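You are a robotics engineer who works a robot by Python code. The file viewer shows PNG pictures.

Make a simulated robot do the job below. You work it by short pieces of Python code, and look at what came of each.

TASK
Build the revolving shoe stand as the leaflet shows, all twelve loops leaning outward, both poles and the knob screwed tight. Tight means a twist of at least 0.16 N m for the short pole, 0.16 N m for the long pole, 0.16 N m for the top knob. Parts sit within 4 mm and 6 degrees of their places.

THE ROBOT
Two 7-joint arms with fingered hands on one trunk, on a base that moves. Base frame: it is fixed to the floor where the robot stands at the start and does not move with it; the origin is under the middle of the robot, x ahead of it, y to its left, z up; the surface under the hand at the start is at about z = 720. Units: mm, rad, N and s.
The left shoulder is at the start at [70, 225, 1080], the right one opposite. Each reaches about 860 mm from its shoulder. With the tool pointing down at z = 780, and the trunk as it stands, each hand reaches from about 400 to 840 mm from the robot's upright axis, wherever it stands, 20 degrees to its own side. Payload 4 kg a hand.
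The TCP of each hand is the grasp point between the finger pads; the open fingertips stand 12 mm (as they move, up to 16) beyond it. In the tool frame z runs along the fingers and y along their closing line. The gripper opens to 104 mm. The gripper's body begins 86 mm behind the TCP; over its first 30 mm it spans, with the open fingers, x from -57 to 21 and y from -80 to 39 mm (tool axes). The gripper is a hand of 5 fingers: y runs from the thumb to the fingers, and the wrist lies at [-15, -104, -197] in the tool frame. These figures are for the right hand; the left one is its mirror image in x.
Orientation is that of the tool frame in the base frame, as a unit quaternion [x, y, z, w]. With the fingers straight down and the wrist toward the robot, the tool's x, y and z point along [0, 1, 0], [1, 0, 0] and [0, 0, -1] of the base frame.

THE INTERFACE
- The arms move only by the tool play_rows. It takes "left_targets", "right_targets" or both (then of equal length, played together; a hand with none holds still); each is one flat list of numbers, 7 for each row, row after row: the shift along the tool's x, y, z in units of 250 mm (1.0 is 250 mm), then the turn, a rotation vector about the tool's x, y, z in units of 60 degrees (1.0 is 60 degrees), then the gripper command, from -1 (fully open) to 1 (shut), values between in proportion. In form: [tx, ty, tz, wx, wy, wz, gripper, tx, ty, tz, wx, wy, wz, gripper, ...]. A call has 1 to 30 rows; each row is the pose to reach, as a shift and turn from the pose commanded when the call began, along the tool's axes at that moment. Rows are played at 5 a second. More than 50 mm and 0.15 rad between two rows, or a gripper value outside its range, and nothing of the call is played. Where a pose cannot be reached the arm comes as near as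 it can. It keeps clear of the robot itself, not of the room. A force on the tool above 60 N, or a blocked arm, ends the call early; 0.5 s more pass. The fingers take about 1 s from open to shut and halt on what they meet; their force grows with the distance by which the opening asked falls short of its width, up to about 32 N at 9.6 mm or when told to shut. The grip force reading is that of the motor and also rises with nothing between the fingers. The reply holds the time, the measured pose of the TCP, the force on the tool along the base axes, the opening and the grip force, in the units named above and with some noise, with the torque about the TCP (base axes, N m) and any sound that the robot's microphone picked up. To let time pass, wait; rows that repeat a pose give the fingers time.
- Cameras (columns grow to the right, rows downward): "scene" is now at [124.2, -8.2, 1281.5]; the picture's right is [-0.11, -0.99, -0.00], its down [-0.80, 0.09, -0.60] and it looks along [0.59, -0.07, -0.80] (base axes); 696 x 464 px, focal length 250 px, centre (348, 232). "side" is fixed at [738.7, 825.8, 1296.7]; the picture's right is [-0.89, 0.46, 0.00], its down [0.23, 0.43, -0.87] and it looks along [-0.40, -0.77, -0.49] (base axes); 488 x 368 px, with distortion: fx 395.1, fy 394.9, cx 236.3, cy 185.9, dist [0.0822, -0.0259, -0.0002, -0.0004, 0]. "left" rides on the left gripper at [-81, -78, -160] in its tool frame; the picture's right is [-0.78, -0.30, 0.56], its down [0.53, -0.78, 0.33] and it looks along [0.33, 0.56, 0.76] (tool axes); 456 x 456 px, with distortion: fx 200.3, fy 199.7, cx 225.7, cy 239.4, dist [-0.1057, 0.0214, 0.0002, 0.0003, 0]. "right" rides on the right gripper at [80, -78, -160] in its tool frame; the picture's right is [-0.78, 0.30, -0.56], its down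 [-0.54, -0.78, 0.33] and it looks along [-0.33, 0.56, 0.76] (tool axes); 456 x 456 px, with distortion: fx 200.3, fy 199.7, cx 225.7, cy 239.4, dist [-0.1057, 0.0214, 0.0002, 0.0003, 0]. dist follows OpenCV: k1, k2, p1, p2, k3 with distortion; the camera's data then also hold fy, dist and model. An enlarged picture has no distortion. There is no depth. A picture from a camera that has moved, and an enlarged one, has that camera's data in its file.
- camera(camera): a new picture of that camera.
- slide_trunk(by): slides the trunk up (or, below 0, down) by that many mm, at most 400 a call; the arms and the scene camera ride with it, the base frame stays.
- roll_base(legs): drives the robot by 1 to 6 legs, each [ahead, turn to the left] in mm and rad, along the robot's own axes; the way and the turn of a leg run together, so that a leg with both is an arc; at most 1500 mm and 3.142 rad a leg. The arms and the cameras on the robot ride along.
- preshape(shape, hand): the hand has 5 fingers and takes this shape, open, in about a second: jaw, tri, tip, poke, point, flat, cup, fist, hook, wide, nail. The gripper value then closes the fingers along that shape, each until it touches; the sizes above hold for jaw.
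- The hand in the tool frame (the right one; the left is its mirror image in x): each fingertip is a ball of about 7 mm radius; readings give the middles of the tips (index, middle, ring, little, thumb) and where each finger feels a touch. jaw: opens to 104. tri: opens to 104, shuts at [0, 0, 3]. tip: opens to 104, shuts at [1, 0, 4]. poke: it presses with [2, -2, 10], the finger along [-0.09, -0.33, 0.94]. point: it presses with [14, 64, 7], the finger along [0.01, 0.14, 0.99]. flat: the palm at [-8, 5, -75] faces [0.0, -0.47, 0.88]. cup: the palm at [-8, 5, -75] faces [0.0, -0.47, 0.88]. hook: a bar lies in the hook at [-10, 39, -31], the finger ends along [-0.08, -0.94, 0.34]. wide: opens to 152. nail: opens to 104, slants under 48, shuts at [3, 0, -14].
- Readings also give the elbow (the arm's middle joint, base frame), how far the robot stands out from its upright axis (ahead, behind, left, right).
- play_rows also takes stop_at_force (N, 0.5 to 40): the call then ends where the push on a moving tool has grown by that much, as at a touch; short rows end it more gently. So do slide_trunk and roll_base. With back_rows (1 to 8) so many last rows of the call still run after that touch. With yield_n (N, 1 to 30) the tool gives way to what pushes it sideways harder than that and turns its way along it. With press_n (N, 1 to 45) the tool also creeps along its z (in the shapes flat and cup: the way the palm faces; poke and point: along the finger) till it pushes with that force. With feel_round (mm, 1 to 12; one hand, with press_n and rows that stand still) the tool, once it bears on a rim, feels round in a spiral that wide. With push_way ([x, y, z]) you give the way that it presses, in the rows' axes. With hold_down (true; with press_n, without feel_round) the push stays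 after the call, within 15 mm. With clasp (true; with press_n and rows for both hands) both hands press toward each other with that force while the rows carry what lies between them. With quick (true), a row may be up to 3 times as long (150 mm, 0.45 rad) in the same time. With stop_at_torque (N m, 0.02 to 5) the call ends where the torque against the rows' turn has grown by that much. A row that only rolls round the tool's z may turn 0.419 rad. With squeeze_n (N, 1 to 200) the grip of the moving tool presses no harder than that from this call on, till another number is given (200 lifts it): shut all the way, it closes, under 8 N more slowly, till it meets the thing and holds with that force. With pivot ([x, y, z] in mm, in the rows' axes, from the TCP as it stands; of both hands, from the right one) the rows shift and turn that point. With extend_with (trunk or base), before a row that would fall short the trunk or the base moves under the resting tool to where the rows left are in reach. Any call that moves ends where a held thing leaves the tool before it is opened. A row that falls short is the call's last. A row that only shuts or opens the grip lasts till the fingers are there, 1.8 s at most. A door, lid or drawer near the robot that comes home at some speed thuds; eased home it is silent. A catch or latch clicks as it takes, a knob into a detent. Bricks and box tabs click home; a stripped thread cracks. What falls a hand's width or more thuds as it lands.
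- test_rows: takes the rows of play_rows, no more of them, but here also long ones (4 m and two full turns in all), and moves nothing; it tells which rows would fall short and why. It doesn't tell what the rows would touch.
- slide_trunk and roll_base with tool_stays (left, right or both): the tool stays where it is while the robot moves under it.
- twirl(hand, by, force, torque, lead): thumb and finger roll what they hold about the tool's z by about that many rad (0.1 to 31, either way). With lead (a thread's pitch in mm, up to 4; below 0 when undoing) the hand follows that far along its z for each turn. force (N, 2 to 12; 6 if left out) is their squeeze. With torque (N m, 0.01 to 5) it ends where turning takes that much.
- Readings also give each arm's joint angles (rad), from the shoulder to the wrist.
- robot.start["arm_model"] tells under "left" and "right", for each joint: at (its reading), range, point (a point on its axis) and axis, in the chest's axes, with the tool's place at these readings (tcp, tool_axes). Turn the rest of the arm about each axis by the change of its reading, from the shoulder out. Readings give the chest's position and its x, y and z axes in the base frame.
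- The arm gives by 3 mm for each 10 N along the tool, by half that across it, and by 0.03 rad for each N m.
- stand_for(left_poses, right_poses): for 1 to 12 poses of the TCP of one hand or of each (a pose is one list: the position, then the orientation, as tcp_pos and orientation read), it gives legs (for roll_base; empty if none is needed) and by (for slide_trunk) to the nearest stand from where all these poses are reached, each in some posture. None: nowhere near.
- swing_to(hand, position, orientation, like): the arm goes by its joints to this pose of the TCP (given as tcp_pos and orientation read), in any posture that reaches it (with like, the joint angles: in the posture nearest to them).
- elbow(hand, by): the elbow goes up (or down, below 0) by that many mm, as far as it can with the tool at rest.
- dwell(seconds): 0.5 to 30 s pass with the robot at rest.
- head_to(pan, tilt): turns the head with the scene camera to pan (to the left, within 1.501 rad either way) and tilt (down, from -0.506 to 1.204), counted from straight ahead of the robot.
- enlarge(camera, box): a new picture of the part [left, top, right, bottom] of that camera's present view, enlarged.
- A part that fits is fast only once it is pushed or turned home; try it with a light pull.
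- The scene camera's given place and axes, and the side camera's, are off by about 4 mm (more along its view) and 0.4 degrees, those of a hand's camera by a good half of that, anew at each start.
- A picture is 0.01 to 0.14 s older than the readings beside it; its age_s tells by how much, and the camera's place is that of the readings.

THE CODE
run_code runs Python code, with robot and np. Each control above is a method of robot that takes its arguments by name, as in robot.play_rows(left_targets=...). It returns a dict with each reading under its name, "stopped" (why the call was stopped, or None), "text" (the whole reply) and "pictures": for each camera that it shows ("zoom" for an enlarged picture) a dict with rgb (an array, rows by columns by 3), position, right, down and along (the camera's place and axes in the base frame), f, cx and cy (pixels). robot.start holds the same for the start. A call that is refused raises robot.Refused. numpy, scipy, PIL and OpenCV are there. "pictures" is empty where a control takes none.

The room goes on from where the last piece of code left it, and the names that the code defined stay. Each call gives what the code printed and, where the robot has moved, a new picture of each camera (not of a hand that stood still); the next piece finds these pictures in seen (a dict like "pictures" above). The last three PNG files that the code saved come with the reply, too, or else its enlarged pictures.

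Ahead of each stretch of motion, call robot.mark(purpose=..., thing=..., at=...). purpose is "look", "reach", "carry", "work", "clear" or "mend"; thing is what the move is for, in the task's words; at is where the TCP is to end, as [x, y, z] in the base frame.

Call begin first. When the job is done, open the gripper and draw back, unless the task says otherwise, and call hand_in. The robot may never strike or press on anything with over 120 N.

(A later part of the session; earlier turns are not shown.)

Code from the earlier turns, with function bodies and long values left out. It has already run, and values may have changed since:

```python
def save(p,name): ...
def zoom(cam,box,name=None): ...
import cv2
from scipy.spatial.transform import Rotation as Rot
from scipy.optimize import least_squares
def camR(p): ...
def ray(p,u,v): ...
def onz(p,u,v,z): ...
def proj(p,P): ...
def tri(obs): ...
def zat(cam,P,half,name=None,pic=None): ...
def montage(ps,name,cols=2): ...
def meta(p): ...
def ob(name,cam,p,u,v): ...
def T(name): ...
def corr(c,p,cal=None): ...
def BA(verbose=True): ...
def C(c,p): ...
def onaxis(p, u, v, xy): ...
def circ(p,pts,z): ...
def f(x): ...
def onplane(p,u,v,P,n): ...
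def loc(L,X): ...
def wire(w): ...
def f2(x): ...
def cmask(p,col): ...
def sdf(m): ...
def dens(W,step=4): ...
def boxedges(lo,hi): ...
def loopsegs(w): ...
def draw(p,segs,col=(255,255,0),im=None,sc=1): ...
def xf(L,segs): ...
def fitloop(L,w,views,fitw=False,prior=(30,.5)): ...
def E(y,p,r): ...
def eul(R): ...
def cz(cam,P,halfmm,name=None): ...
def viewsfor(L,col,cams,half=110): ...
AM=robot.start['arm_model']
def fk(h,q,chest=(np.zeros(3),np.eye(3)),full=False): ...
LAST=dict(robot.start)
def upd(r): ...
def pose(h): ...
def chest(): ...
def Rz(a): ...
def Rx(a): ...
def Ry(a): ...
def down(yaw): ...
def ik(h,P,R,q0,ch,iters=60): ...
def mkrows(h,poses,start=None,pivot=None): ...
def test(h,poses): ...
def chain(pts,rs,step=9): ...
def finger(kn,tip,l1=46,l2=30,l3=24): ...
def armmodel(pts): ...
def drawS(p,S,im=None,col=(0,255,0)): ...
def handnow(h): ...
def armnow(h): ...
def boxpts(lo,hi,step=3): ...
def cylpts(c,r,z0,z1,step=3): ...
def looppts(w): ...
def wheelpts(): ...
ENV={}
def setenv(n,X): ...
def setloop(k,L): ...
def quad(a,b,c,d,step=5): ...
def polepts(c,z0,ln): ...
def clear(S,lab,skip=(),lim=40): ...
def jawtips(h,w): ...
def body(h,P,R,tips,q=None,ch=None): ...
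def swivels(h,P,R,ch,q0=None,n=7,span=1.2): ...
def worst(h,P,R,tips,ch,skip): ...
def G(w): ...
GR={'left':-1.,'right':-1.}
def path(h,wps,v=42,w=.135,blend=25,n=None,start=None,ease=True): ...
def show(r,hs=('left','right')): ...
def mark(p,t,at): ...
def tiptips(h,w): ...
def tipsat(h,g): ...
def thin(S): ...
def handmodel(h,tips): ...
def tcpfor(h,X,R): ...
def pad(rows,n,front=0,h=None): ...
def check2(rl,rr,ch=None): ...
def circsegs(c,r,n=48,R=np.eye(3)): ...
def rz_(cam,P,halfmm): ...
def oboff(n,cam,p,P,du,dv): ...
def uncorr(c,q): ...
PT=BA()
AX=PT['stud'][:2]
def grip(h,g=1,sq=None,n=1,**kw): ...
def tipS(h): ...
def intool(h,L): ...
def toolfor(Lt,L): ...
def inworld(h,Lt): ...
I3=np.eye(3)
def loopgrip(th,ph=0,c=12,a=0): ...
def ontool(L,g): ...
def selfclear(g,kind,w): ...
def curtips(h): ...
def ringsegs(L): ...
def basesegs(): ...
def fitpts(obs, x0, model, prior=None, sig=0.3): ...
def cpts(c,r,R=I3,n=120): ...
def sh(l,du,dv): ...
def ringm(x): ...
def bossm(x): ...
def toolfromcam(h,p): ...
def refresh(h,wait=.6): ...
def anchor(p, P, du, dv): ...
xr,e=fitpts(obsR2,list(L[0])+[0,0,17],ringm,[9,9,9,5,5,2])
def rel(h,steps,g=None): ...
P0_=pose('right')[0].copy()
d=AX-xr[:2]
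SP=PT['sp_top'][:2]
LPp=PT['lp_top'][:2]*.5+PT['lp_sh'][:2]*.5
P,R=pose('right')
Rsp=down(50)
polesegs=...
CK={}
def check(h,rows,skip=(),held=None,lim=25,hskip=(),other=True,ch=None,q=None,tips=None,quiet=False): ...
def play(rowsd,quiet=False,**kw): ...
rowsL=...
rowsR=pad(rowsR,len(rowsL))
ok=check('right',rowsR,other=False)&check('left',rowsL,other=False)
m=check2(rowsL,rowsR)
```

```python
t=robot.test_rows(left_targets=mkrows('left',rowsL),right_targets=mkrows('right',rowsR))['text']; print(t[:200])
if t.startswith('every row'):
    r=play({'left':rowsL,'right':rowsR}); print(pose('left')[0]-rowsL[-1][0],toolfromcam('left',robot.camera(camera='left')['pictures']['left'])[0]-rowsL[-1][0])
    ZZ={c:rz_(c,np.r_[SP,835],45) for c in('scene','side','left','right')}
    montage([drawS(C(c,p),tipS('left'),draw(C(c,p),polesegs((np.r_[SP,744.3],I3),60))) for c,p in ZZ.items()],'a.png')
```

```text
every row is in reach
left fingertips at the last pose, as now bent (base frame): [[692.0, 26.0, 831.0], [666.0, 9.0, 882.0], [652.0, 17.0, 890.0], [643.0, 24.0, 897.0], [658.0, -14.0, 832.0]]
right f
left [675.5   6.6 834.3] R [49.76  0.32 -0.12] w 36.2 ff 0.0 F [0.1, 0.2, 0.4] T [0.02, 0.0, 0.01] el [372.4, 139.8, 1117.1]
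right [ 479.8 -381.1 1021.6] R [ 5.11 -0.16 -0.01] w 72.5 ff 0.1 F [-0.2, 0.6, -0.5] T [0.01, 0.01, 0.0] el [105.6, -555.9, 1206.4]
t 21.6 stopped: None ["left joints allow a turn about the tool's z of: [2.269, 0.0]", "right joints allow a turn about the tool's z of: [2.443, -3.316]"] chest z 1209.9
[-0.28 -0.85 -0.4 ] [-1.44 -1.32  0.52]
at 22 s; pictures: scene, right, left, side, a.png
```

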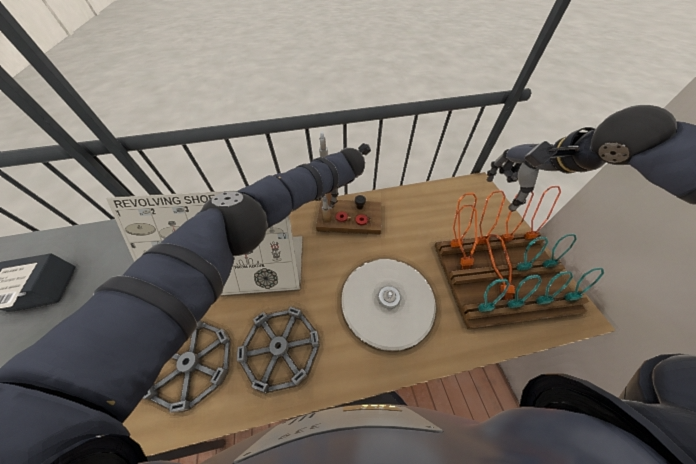

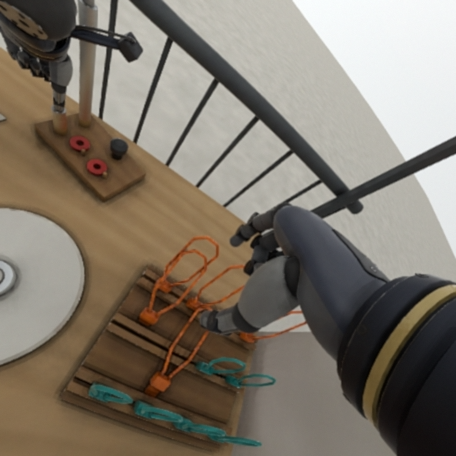

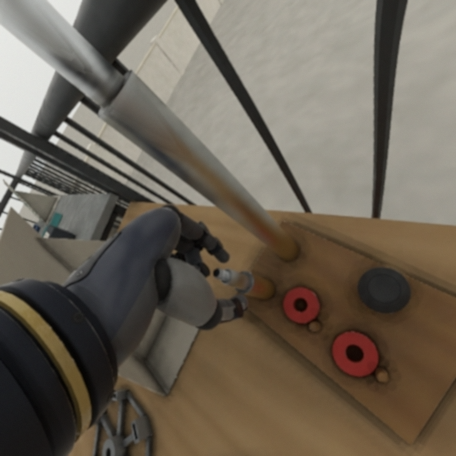

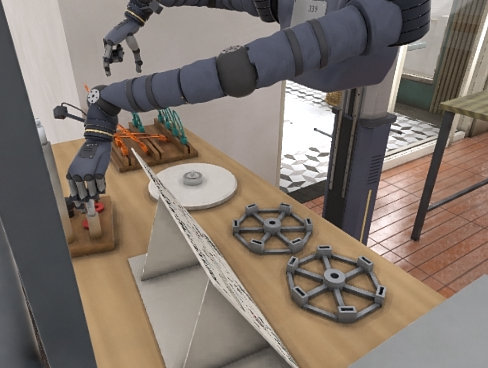

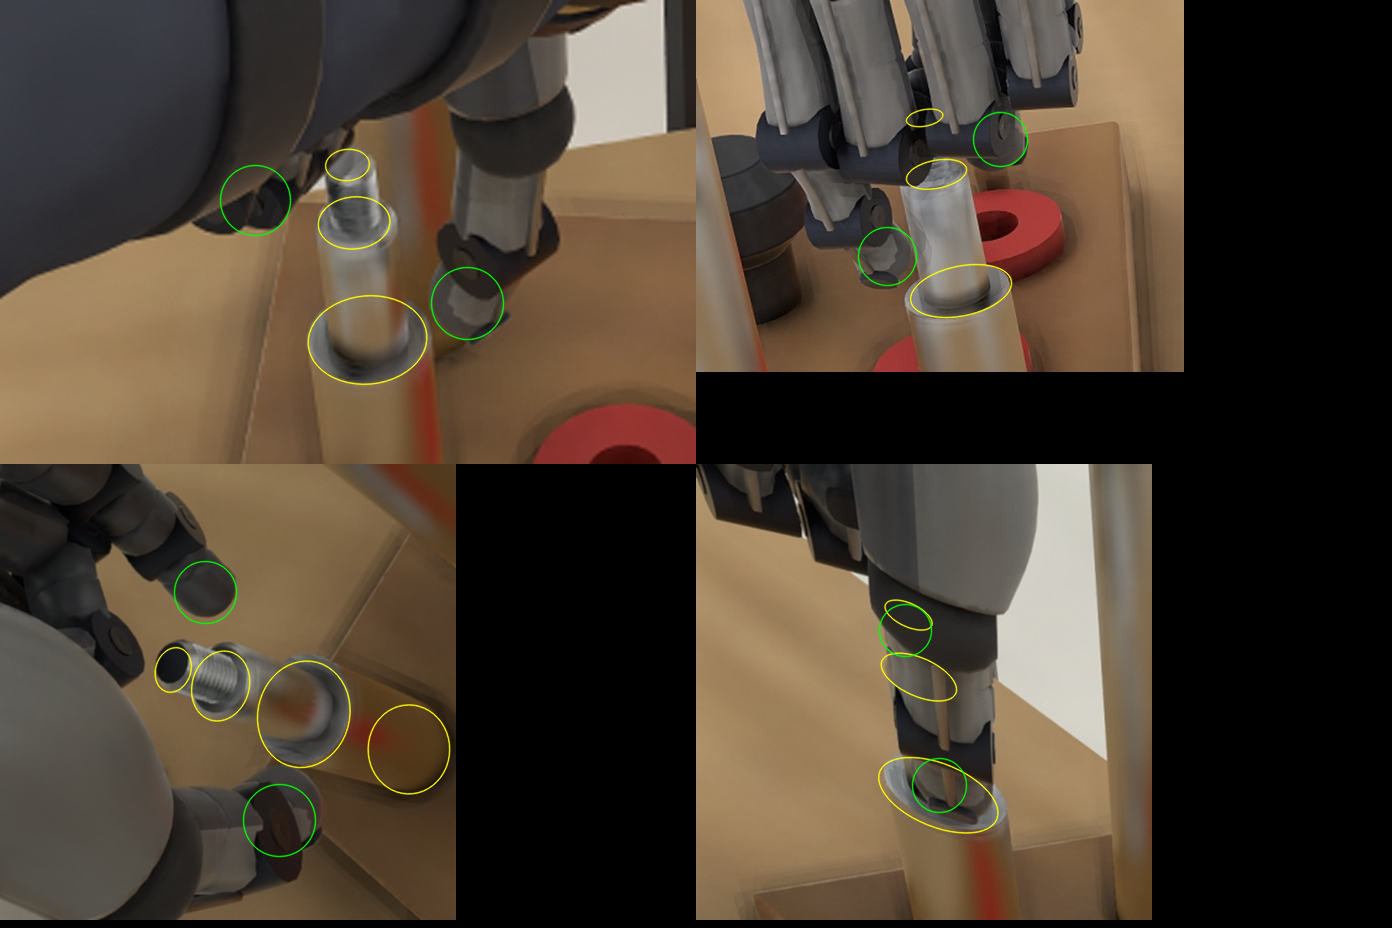

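```python
r=grip('left',1,15); print([l for l in r['text'].split('\n') if 'touch' in l])
Ht=intool('left',(np.r_[SP,744.3],I3)); print(Ht[0])
mark('carry','short pole',np.r_[AX,865])
r=play({'left':rel('left',[(0,0,6),(0,0,16),(0,0,30),(-3,0,42)])})
L=inworld('left',Ht)
ZZ={c:rz_(c,L[0]+[0,0,35],70) for c in('scene','side','left','right')}
montage([draw(C(c,p),polesegs(L,60)) for c,p in ZZ.items()],'a.png')
```

```text
left [675.7   5.7 834.9] R [49.76  0.28 -0.23] w 7.3 ff 15.1 F [0.2, -0.2, 0.4] T [0.0, -0.02, 0.02] el [374.6, 139.8, 1119.2]
t 23.3 stopped: None ["left joints allow a turn about the tool's z of: [2.269, 0.0]"] chest z 1209.9
[-1.0, 10.4, 4.9] [0.0, -15.3, 3.3]
['left_touch: [[-0.3, 5.7, 4.6], -, -, -, [0.5, -10.0, 3.2]]']
[ 0.63  1.84 90.59]
left [672.8   6.2 877. ] R [49.76  0.28 -0.23] w 7.2 ff 15.2 F [-0.7, 0.1, -1.7] T [-0.02, 0.0, 0.02] el [386.4, 162.8, 1137.4]
t 24.6 stopped: None ["left joints allow a turn about the tool's z of: [2.269, -0.175]"] chest z 1209.9
at 25 s; pictures: scene, left, side, a.png
```

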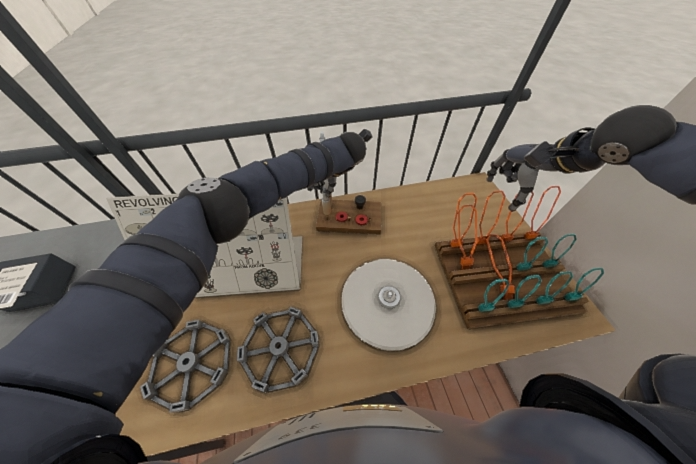

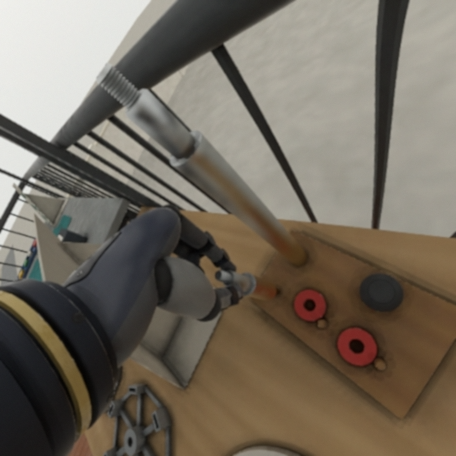

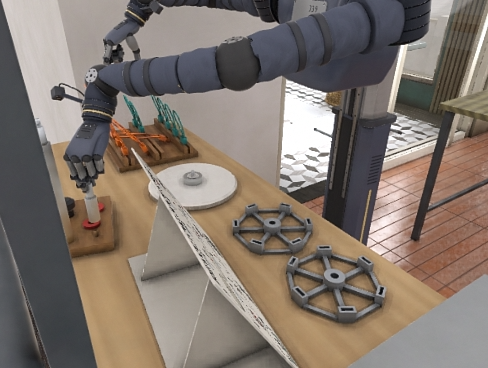

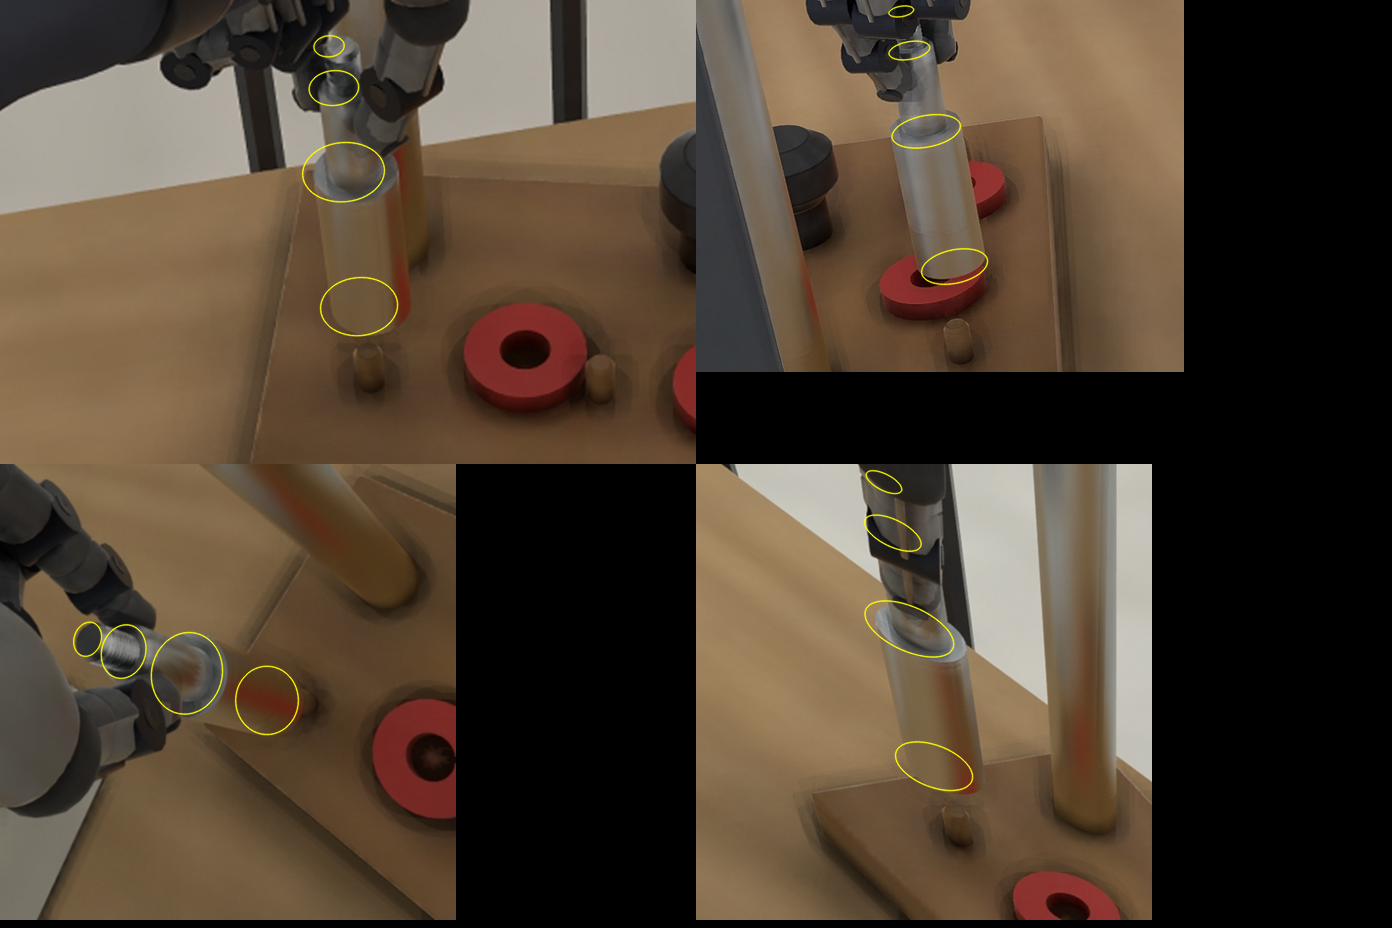

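```python
def touch(h,r=None):
    t=(r or LAST)['text']; l=[x for x in t.split('\n') if x.startswith(h+'_touch')]
    if not l: return None
    return eval(l[0].split(':',1)[1].replace(' -,',' None,').replace('[-,','[None,').replace(' -]',' None]').replace(' -,',' None,'))
print(touch('left'))
Ht=(np.array([0.1,-2.15,90.6]),Ht[1]); ENV.pop('sp',None); setenv('pegs',np.r_[cylpts((662.1,-66.9),4.5,742,760),cylpts((649.5,-136.4),4.5,742,760),cylpts(SP,4.5,742,760)])
held=polepts((0,0),0,60)[::3]@Ht[1].T+Ht[0]
wp=[toolfor(Ht,([600,-35,815],Rz(-15))),toolfor(Ht,(np.r_[AX+[20,8],820],Rz(-65))),toolfor(Ht,(np.r_[AX,784],Rz(-70)))]
rows=path('left',wp,blend=30)
if check('left',rows,held=held,tips=curtips('left')):
    r=play({'left':rows}); L=inworld('left',Ht); print(L[0],eul(L[1]))
    def basesegs(): return circsegs(np.r_[AX,758.3],27.8)+circsegs(np.r_[AX,740.3],27.8)+circsegs(np.r_[AX,775.2],4.2)
    ZZ={c:rz_(c,np.r_[AX,800],70) for c in('scene','side','left','right')}
    montage([draw(C(c,p),basesegs(),(0,255,0),draw(C(c,p),polesegs(L,60))) for c,p in ZZ.items()],'a.png')
```

```text
[[-2.5, 5.7, 5.4], None, None, None, [-1.0, -9.5, 3.1]]
left 11 rows; ik err 0.1 joint margin 0.31 j 2 q [ 1.35 -0.04 -1.84  1.88  0.63 -1.45  1.72] elbow [ 388.24  193.56 1132.33] 
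   {'base*': (11.4, 'held', 10.0)}
left [ 378.2 -146.4  873.8] R [-19.95   0.32  -0.06] w 7.3 ff 14.8 F [-0.6, 0.5, -1.1] T [-0.02, 0.02, 0.0] el [385.5, 197.0, 1107.1]
t 27.4 stopped: None ["left joints allow a turn about the tool's z of: [1.222, -1.047]"] chest z 1209.5
[ 375.71 -145.48  783.21] [-69.71   0.15   0.08]
at 27 s; pictures: scene, left, side, a.png
```

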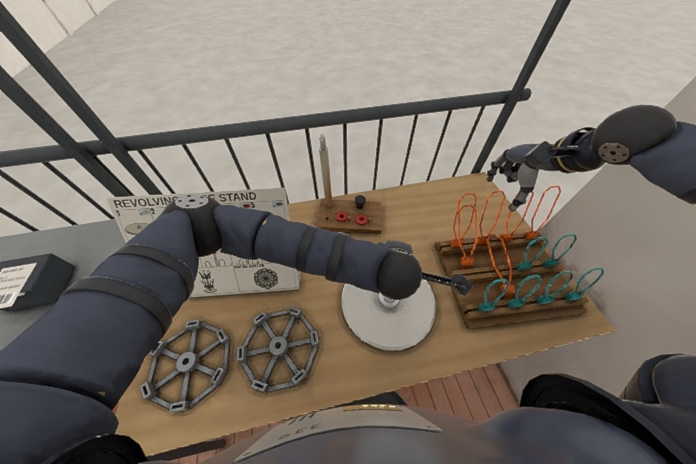

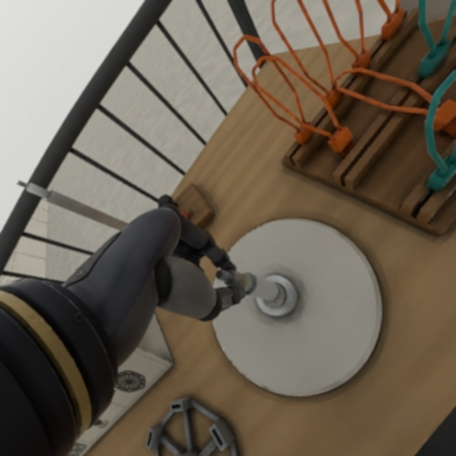

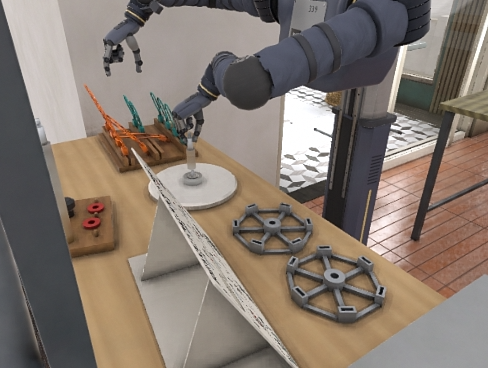

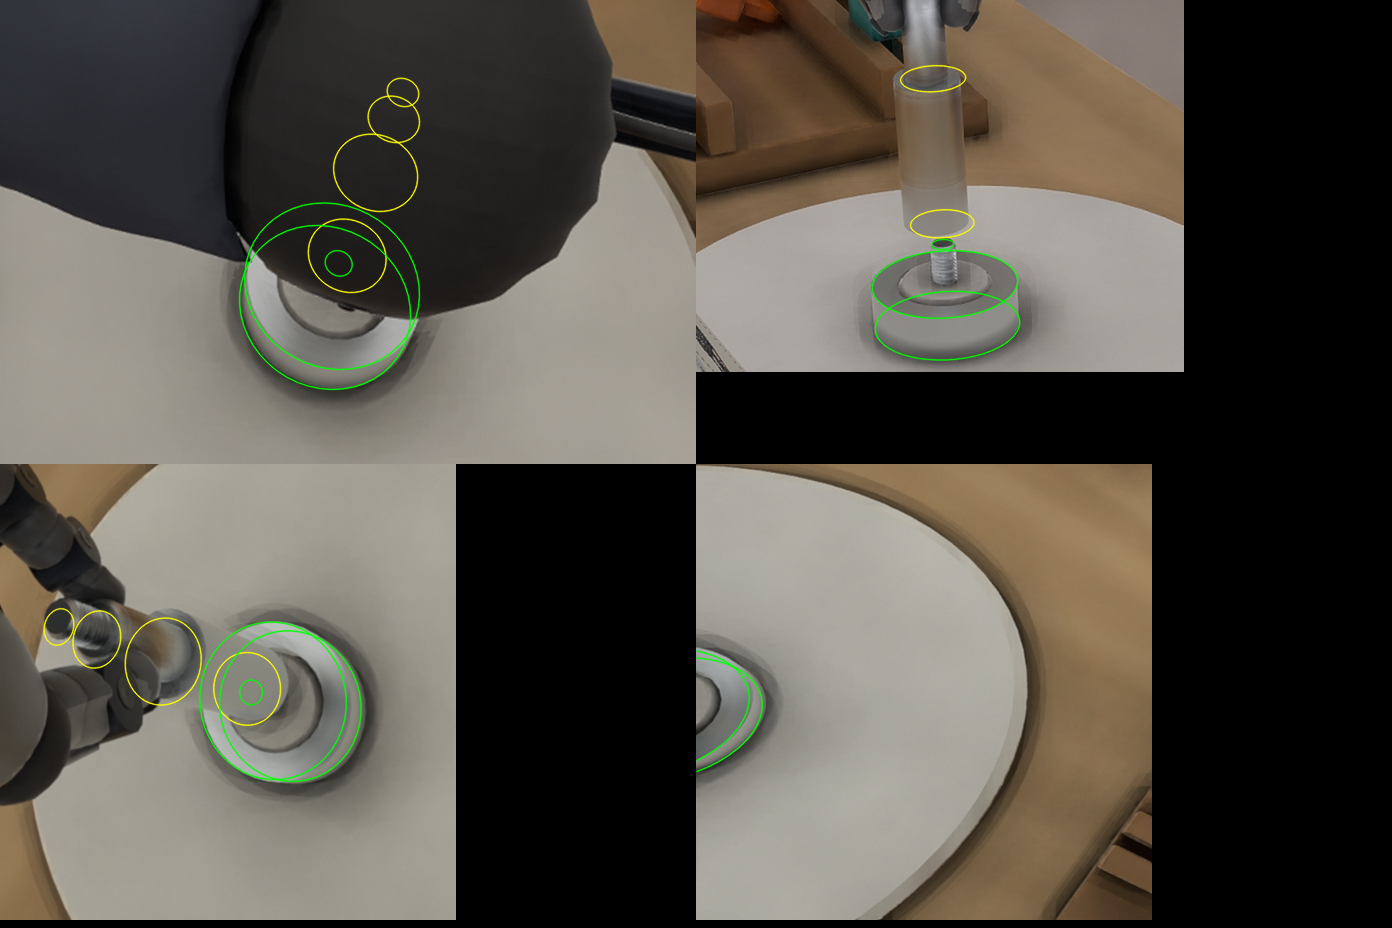

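```python
def enh(p,sc=2,clip=3):
    im=cv2.resize(np.asarray(p['rgb']).astype('uint8'),None,fx=sc,fy=sc,interpolation=cv2.INTER_CUBIC)
    lab=cv2.cvtColor(im,cv2.COLOR_RGB2LAB); lab[...,0]=cv2.createCLAHE(clipLimit=clip,tileGridSize=(4,4)).apply(lab[...,0]); return cv2.cvtColor(lab,cv2.COLOR_LAB2RGB)
def scaled(p,sc):
    q=dict(p); q['f']=p['f']*sc; q['cx']=(p['cx']+.5)*sc-.5; q['cy']=(p['cy']+.5)*sc-.5; q['rgb']=enh(p,sc); return q
ps=scaled(cz('side',np.r_[AX,798],55),2); pl=scaled(cz('left',np.r_[AX,795],48),2)
save(ps,'a.png'); save(pl,'b.png')
```

```text
at 27 s; pictures: a.png, b.png
```

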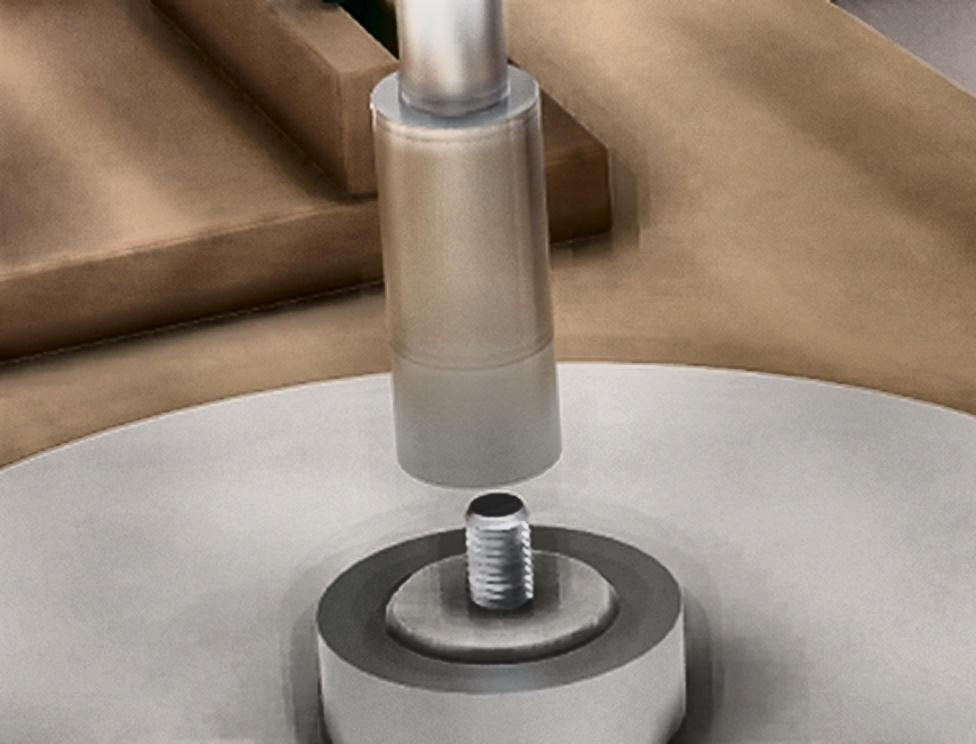

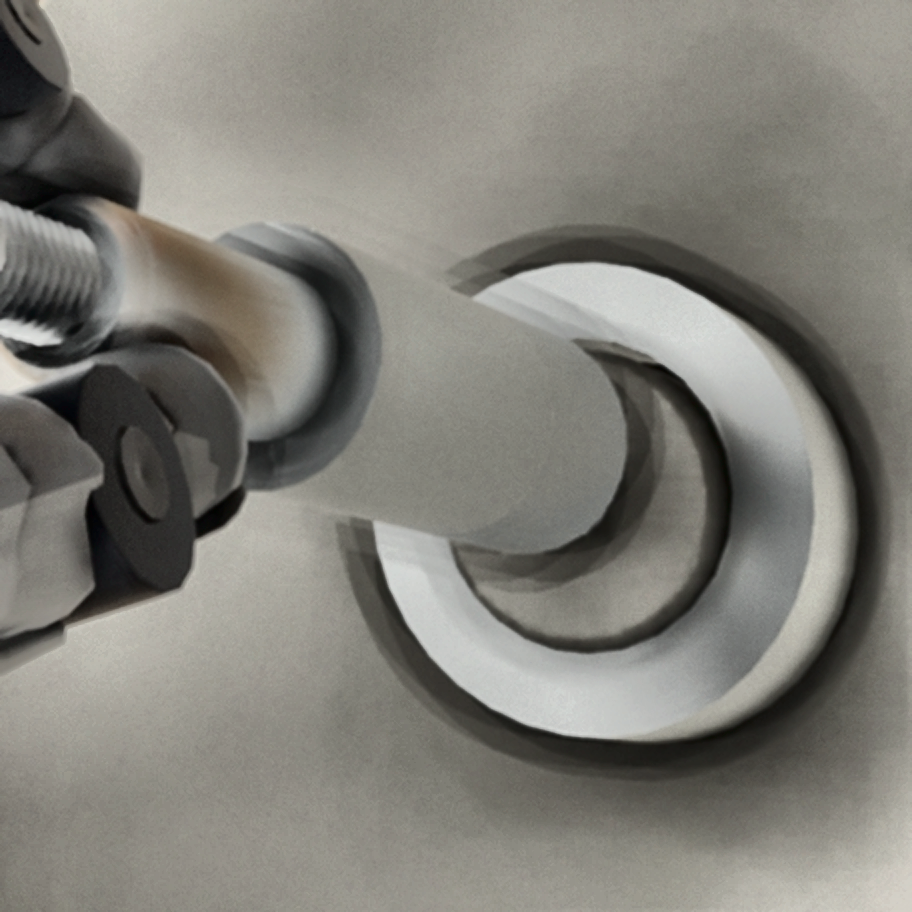

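```python
def fitrel(obs,x0,model,prior,asig=1.5,sig=.25):
    pics=[]
    for o in obs:
        if not any(o[0] is p for p in pics): pics.append(o[0])
    n=len(x0); x0=np.array(x0,float)
    def shifted(x): 
        out=[]
        for i,p in enumerate(pics):
            q=dict(p); q['position']=p['position']+p['right']*x[n+2*i]+p['down']*x[n+2*i+1]; out.append(q)
        return out
    def res(x):
        M=model(x[:n]); qs=shifted(x); r=[]
        for p,nm,uvs in obs:
            q=qs[[p is a for a in pics].index(True)]; X=np.atleast_2d(M[nm]); Q=proj(q,X); sc_=((X.mean(0)-q['position'])@q['along'])/q['f']
            if len(X)==1:
                for uv in uvs: r+=list((Q[0]-uv)*sc_/sig)
                continue
            A=Q[:-1];D=np.diff(Q,axis=0)
            for uv in uvs:
                t=np.clip(((uv-A)*D).sum(1)/((D*D).sum(1)+1e-12),0,1); E_=A+D*t[:,None]-uv; i=np.argmin((E_**2).sum(1))
                r.append((D[i,0]*E_[i,1]-D[i,1]*E_[i,0])/np.linalg.norm(D[i])*sc_/sig)
        return np.r_[r,(x[:n]-x0)/np.array(prior),x[n:]/asig]
    s=least_squares(res,np.r_[x0,np.zeros(2*len(pics))],loss='soft_l1',diff_step=None); m=len(s.fun)-len(s.x)
    try: sd=np.sqrt(np.diag(np.linalg.inv(s.jac.T@s.jac)))[:n]
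    except Exception: sd=None
    print('fit',s.x[:n],'sd',sd,'shifts',s.x[n:],'rms',round(float(np.sqrt(np.mean(s.fun[:m]**2))*sig),2),'max',round(float(np.abs(s.fun[:m]).max()*sig),2)); return s.x[:n],shifted(s.x)
def tilt(a,b): return Rot.from_rotvec(np.radians([a,b,0])).as_matrix()
def m_(x):
    R=tilt(x[3],x[4]); return dict(b=cpts(x[:3],x[5],R),s=cpts(x[:3]+R[:,2]*60,x[5],R),ro=cpts(np.r_[AX,758.3],27.8),ri=cpts(np.r_[AX,758.3],18.3),st=np.r_[AX,775.2])
obs=[(ps,'b',[(397,458),(562,452),(480,487),(430,480),(535,477)]),(ps,'s',[(370,100),(540,92),(455,129)]),(ps,'st',[(496,504)]),(ps,'ro',[(316,618),(684,603),(500,694),(420,533),(590,534)]),
(pl,'b',[(627,440),(610,378),(575,343),(605,515),(560,547),(515,554)]),(pl,'s',[(381,345),(360,270),(320,233),(265,222),(355,430),(315,474),(265,491)]),
(pl,'ro',[(580,262),(700,295),(812,500),(770,650),(610,738),(470,695),(385,570)]),(pl,'ri',[(733,500),(590,652),(480,600),(690,388)])]
x,qs=fitrel(obs,list(L[0])+[0,0,12],m_,[5,5,5,3,3,.2]); print(x[:2]-AX)
```

```text
fit [ 376.9  -148.11  783.61   -0.89    0.99   12.55] sd [0.23 0.22 0.35 0.2  0.19 0.11] shifts [-0.25  0.04 -1.56 -0.63] rms 0.28 max 0.71
[ 0.3  -4.05]
at 27 s; pictures: none, as the robot has not moved
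```

```python
Ht=intool('left',(x[:3],tilt(x[3],x[4])))
def objrows(h,Ht,Ls,g=None): return [toolfor(Ht,L)+(GR[h] if g is None else g,) for L in Ls]
rows=objrows('left',Ht,[(np.r_[AX,z],I3) for z in(781.5,778,775,772,769,766,763,760)])
r=play({'left':rows},stop_at_force=3); L=inworld('left',Ht); print(L[0],eul(L[1]),touch('left'))
save(scaled(cz('side',np.r_[AX,790],55),2),'a.png')
```

```text
left [ 377.1 -143.2  858.5] R [-19.95  -0.38   1.14] w 7.3 ff 14.4 F [-0.3, 0.8, 0.5] T [-0.05, 0.01, 0.01] el [376.2, 198.8, 1084.5]
t 29.4 stopped: stopped in row 7 (left hand): the force on the tool changed by as much as was asked; the commanded pose now lies on the row's line, as far along as the tool got ["left joints allow a turn about the tool's z of: [1.222, -1.047]", "stopped in row 7 (left hand): the force on the tool changed by as much as was asked; the commanded pose now lies on the row's line, as far along as the tool got"] chest z 1208.8
[ 377.47 -143.52  768.28] [-0.   -0.07 -0.01] [[-1.6, 5.1, 4.2], None, None, None, [-2.3, -9.8, 3.2]]
at 29 s; pictures: scene, left, side, a.png
```

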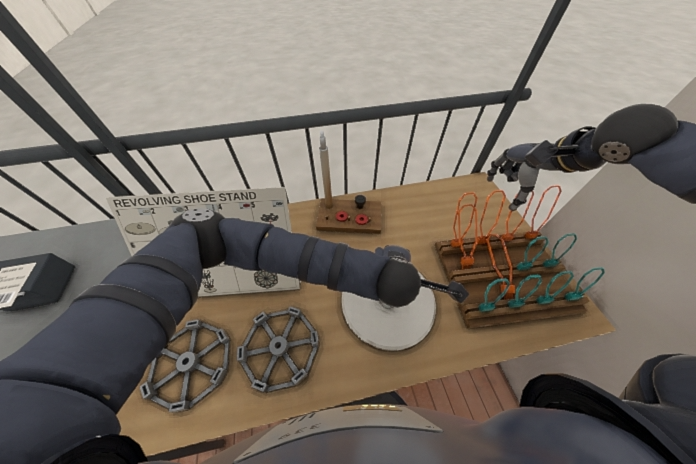

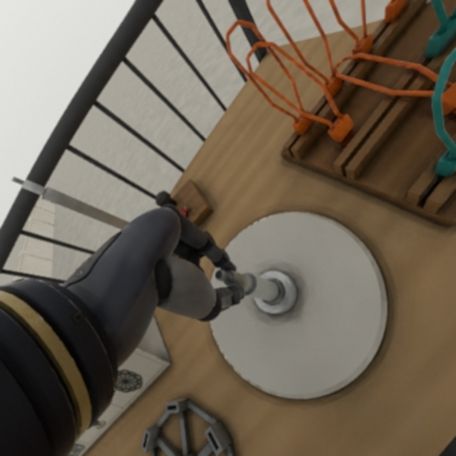

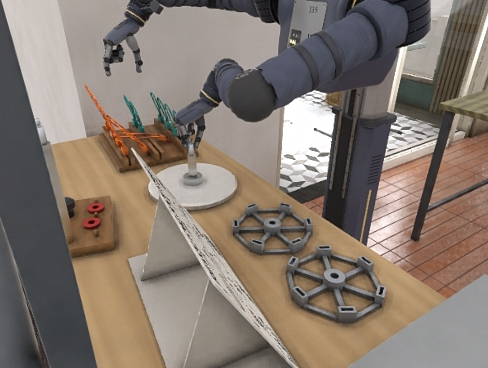

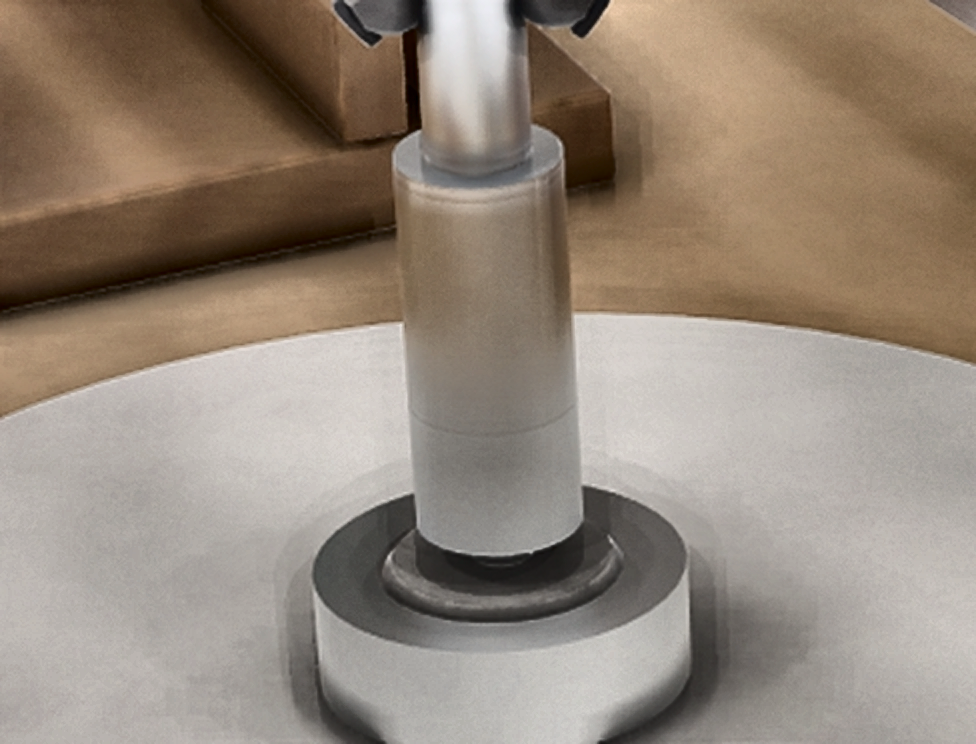

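```python
def silh(p,uvs,xy,r): # heights of points on the near side of a vertical cylinder
    out=[]
    for u,v in uvs:
        o,d=ray(p,u,v); a=d[:2]@d[:2]; b=2*(o[:2]-xy)@d[:2]; c=((o[:2]-xy)**2).sum()-r*r; t=(-b-np.sqrt(max(b*b-4*a*c,0)))/(2*a); out.append(round((o+t*d)[2],1))
    return out
pA=scaled(cz('side',np.r_[AX,790],55),2); print(silh(pA,[(500,556),(480,189)],AX,12.5))
mark('work','short pole',np.r_[AX,850])
r=upd(robot.twirl(hand='left',by=12.5,force=6,torque=0.2,lead=1.5)); show(r,['left'])
pA=scaled(cz('side',np.r_[AX,790],55),2); save(pA,'a.png')
```

```text
[np.float64(766.1), np.float64(825.8)]
left [ 376.  -143.2  854.7] R [-19.95  -0.38   1.14] w 15.6 ff 0.1 F [0.7, 0.0, 0.9] T [-0.01, -0.03, -0.01] el [373.9, 198.6, 1083.6]
t 71.2 stopped: None ['fingers rolled: 12.462', 'strokes: 21'] chest z 1208.8
at 71 s; pictures: scene, left, side, a.png
```

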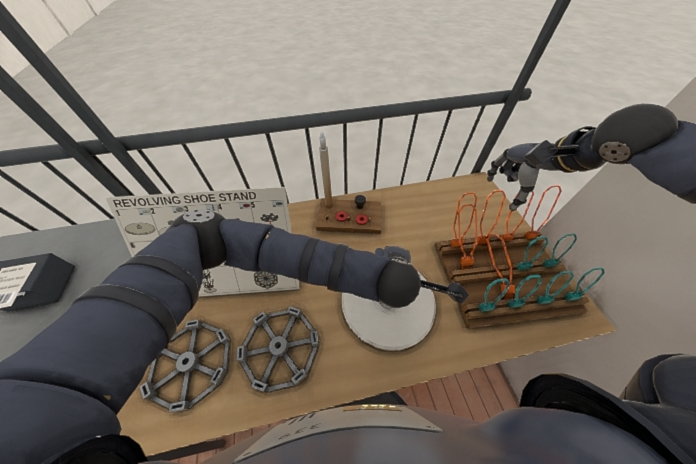

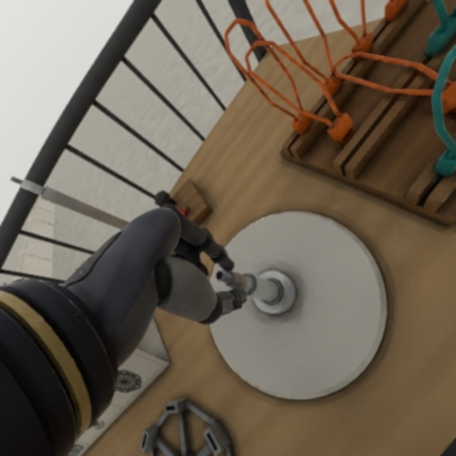

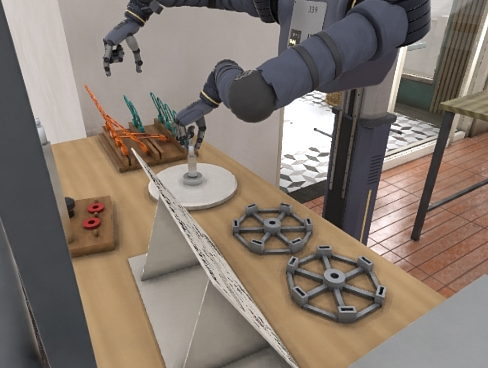

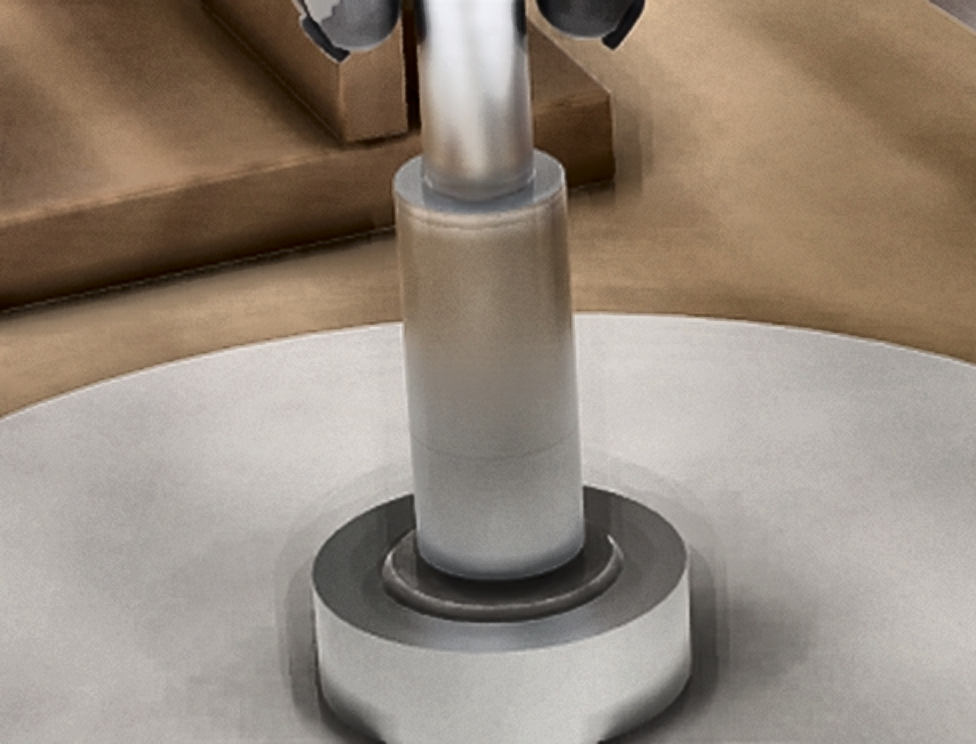

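```python
print(silh(pA,[(500,579),(480,212)],AX,12.5))
r=upd(robot.twirl(hand='left',by=17,force=8,torque=0.22,lead=1.75)); show(r,['left'])
pA=scaled(cz('side',np.r_[AX,790],55),2); save(pA,'a.png')
```

```text
[np.float64(762.2), np.float64(822.2)]
left [ 380.7 -146.7  856.5] R [-70.41   0.56   1.49] w 18.9 ff 0.1 F [0.8, 0.2, -0.7] T [0.0, 0.0, 0.0] el [378.0, 260.3, 1098.9]
t 137.8 stopped: None ['fingers rolled: 9.634', 'strokes: 19'] chest z 1210.5
at 138 s; pictures: scene, left, side, a.png
```

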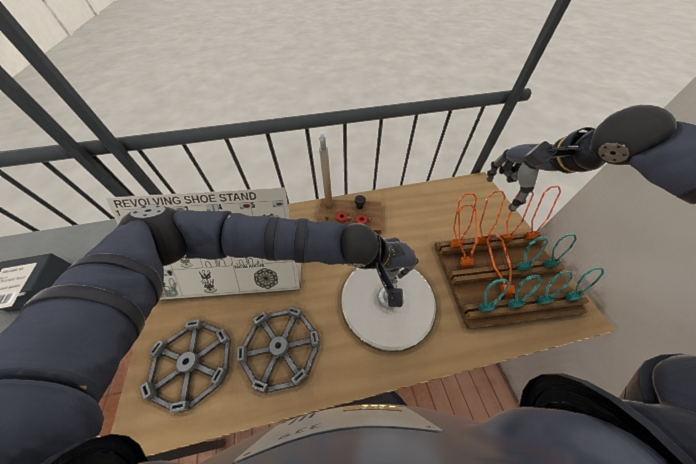

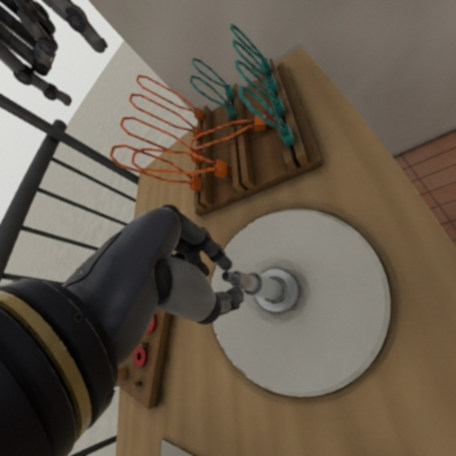

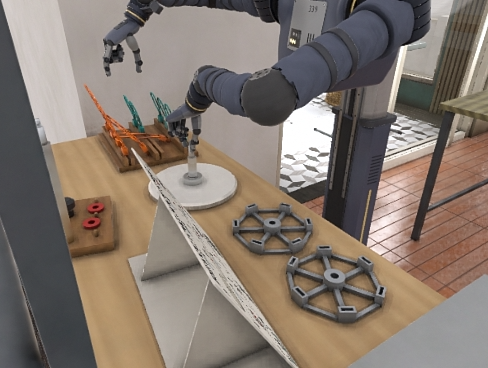

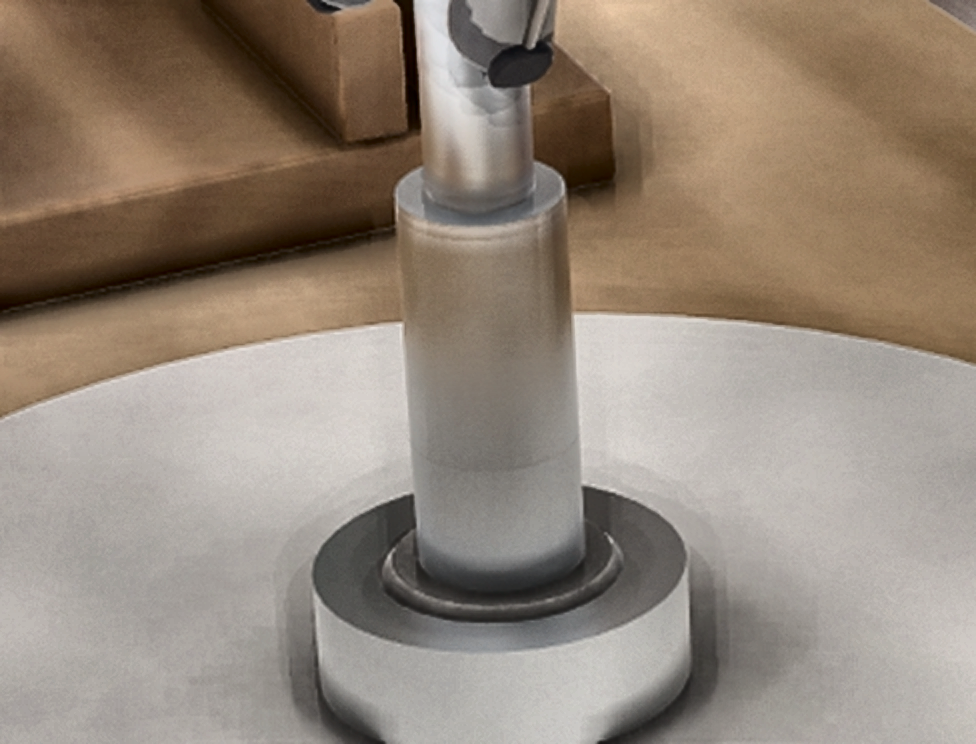

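```python
print(r['text']); print(silh(pA,[(500,591),(480,224)],AX,12.5), silh(pA,[(500,604)],AX,16.5))
```

```text
clock: 137.8
left_tcp_pos: [380.7, -146.7, 856.5]
left_orientation: [0.985, 0.17, 0.012, -0.007]
left_contact_force: [0.8, 0.2, -0.7]
left_mean force: [0.55, 0.24, -0.18]
left_wrist_torque: [0.0, 0.0, 0.0]
left_width: 18.9
left_finger_force: 0.1
left_shape: tip
left_fingertips: [[0.6, 16.6, 3.8], [8.7, -3.1, -49.1], [25.2, -7.3, -56.3], [35.7, -7.7, -63.1], [1.6, -18.2, 3.4]]
left_joint angles: [1.236, 0.166, -1.733, 1.826, 0.817, -0.918, 0.618]
left_elbow: [378.0, 260.3, 1098.9]
right_tcp_pos: [479.7, -380.9, 1021.4]
right_orientation: [0.676, 0.737, 0.001, 0.001]
right_contact_force: [0.4, -0.4, -0.4]
right_mean force: [-0.04, 0.1, -0.23]
right_wrist_torque: [0.02, 0.0, 0.01]
right_width: 72.5
right_finger_force: 0.0
right_shape: tip
right_fingertips: [[0.8, 43.7, 4.1], [-9.7, -4.7, -47.6], [-24.8, -7.2, -56.7], [-37.4, -7.9, -61.9], [0.0, -45.1, 2.4]]
right_joint angles: [1.087, 1.524, -1.045, 2.096, 1.244, -1.051, 0.56]
right_elbow: [102.7, -553.4, 1204.7]
trunk travel left (down, up): [-705.0, 235.0]
robot x, y, heading: [0.4, -1.0, -0.0]
stands out: [536.0, 270.0, 318.0, 621.0]
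chest position: [0.6, -0.2, 1210.5]
chest axes: [[1.0, 0.0, -0.0001], [0.0, 1.0, 0.0002], [0.0001, -0.0002, 1.0]]
head pan, tilt: [-0.112, 0.934]
fingers rolled: 9.634
strokes: 19
[np.float64(760.2), np.float64(820.3)] [np.float64(760.2)]
at 138 s; pictures: none, as the robot has not moved
```

```python
AXr=np.array([377.,-143.7])
def padpose(h,X,R,pad_): return np.array(X,float)-R@np.array(pad_,float),R
GR['left']=G(22)
rows=path('left',[padpose('left',np.r_[AXr,848],down(-70),[0,-1.2,3.8])+(G(26),),padpose('left',np.r_[AXr,848],down(-40),[0,-1.2,3.8]),padpose('left',np.r_[AXr,848],down(-10),[0,-1.2,3.8])],blend=0)
r=play({'left':rows})
r=grip('left',1,200); print(touch('left'))
```

```text
left [ 376.8 -143.3  853.1] R [-9.82  0.25  0.06] w 25.7 ff 0.1 F [0.0, 0.8, -0.2] T [0.02, 0.0, -0.02] el [339.8, 195.3, 1023.0]
t 140.3 stopped: None ["left joints allow a turn about the tool's z of: [3.142, -0.873]"] chest z 1210.8
left [ 379.7 -141.5  851. ] R [-9.82  0.34  0.13] w 10.8 ff 28.5 F [-0.8, 0.9, 0.5] T [-0.01, -0.02, 0.03] el [339.8, 195.3, 1023.0]
t 141.6 stopped: None ["left joints allow a turn about the tool's z of: [3.142, -0.873]"] chest z 1210.8
[-0.2, 7.1, 4.0] [-0.4, -16.8, 2.1]
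[[-2.2, 4.0, 3.8], None, None, None, [-1.1, -12.0, 3.1]]
at 142 s; pictures: scene, left, side
```

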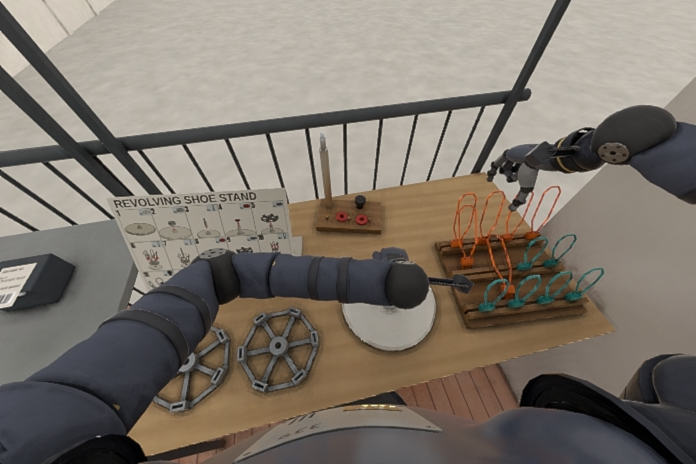

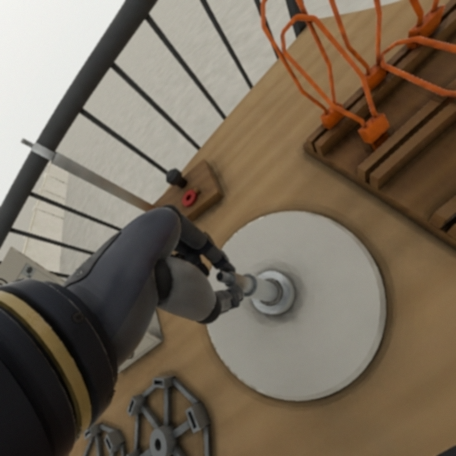

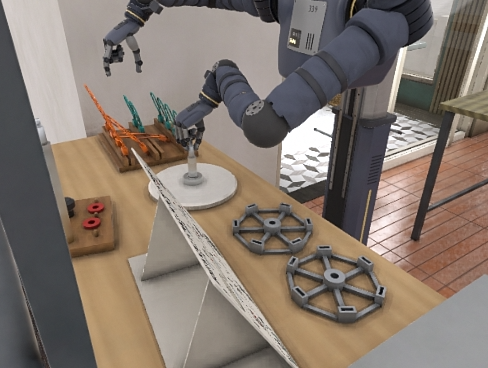

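```python
def turn(h,ang,step,tq,piv,dz=0):
    n=int(round(abs(ang)/step)); rows=[]
    for i in range(1,n+1): rows+=[0,0,dz*i/n/250,0,0,ang*i/n/np.radians(60),GR[h]]
    r=upd(robot.play_rows(**{h+'_targets':[float(v) for v in rows]},stop_at_torque=tq,pivot=[float(v) for v in piv])); show(r,[h]); print(touch(h),LAST[h+'_fingertips'][0],LAST[h+'_fingertips'][4]); return r
r=turn('left',1.0,.05,.22,[-1.6,-4,3.5])
save(scaled(cz('left',np.r_[AX,840],40),1.5),'a.png')
```

```text
left [ 390.3 -149.9  850.1] R [-53.89  -0.5    0.8 ] w 0.2 ff 31.9 F [9.2, -9.4, -3.0] T [-0.01, -0.05, 0.05] el [367.1, 250.3, 1068.5]
t 146.8 stopped: stopped in row 16 (left hand): the held thing left the tool; the commanded pose is now the measured one ["left joints allow a turn about the tool's z of: [2.269, -1.571]", 'stopped in row 16 (left hand): the held thing left the tool; the commanded pose is now the measured one'] chest z 1208.2
[[-4.3, -5.2, -0.3], None, None, None, None] [-3.0, -3.7, 0.7] [6.0, 7.3, -5.7]
at 147 s; pictures: scene, left, side, a.png
```

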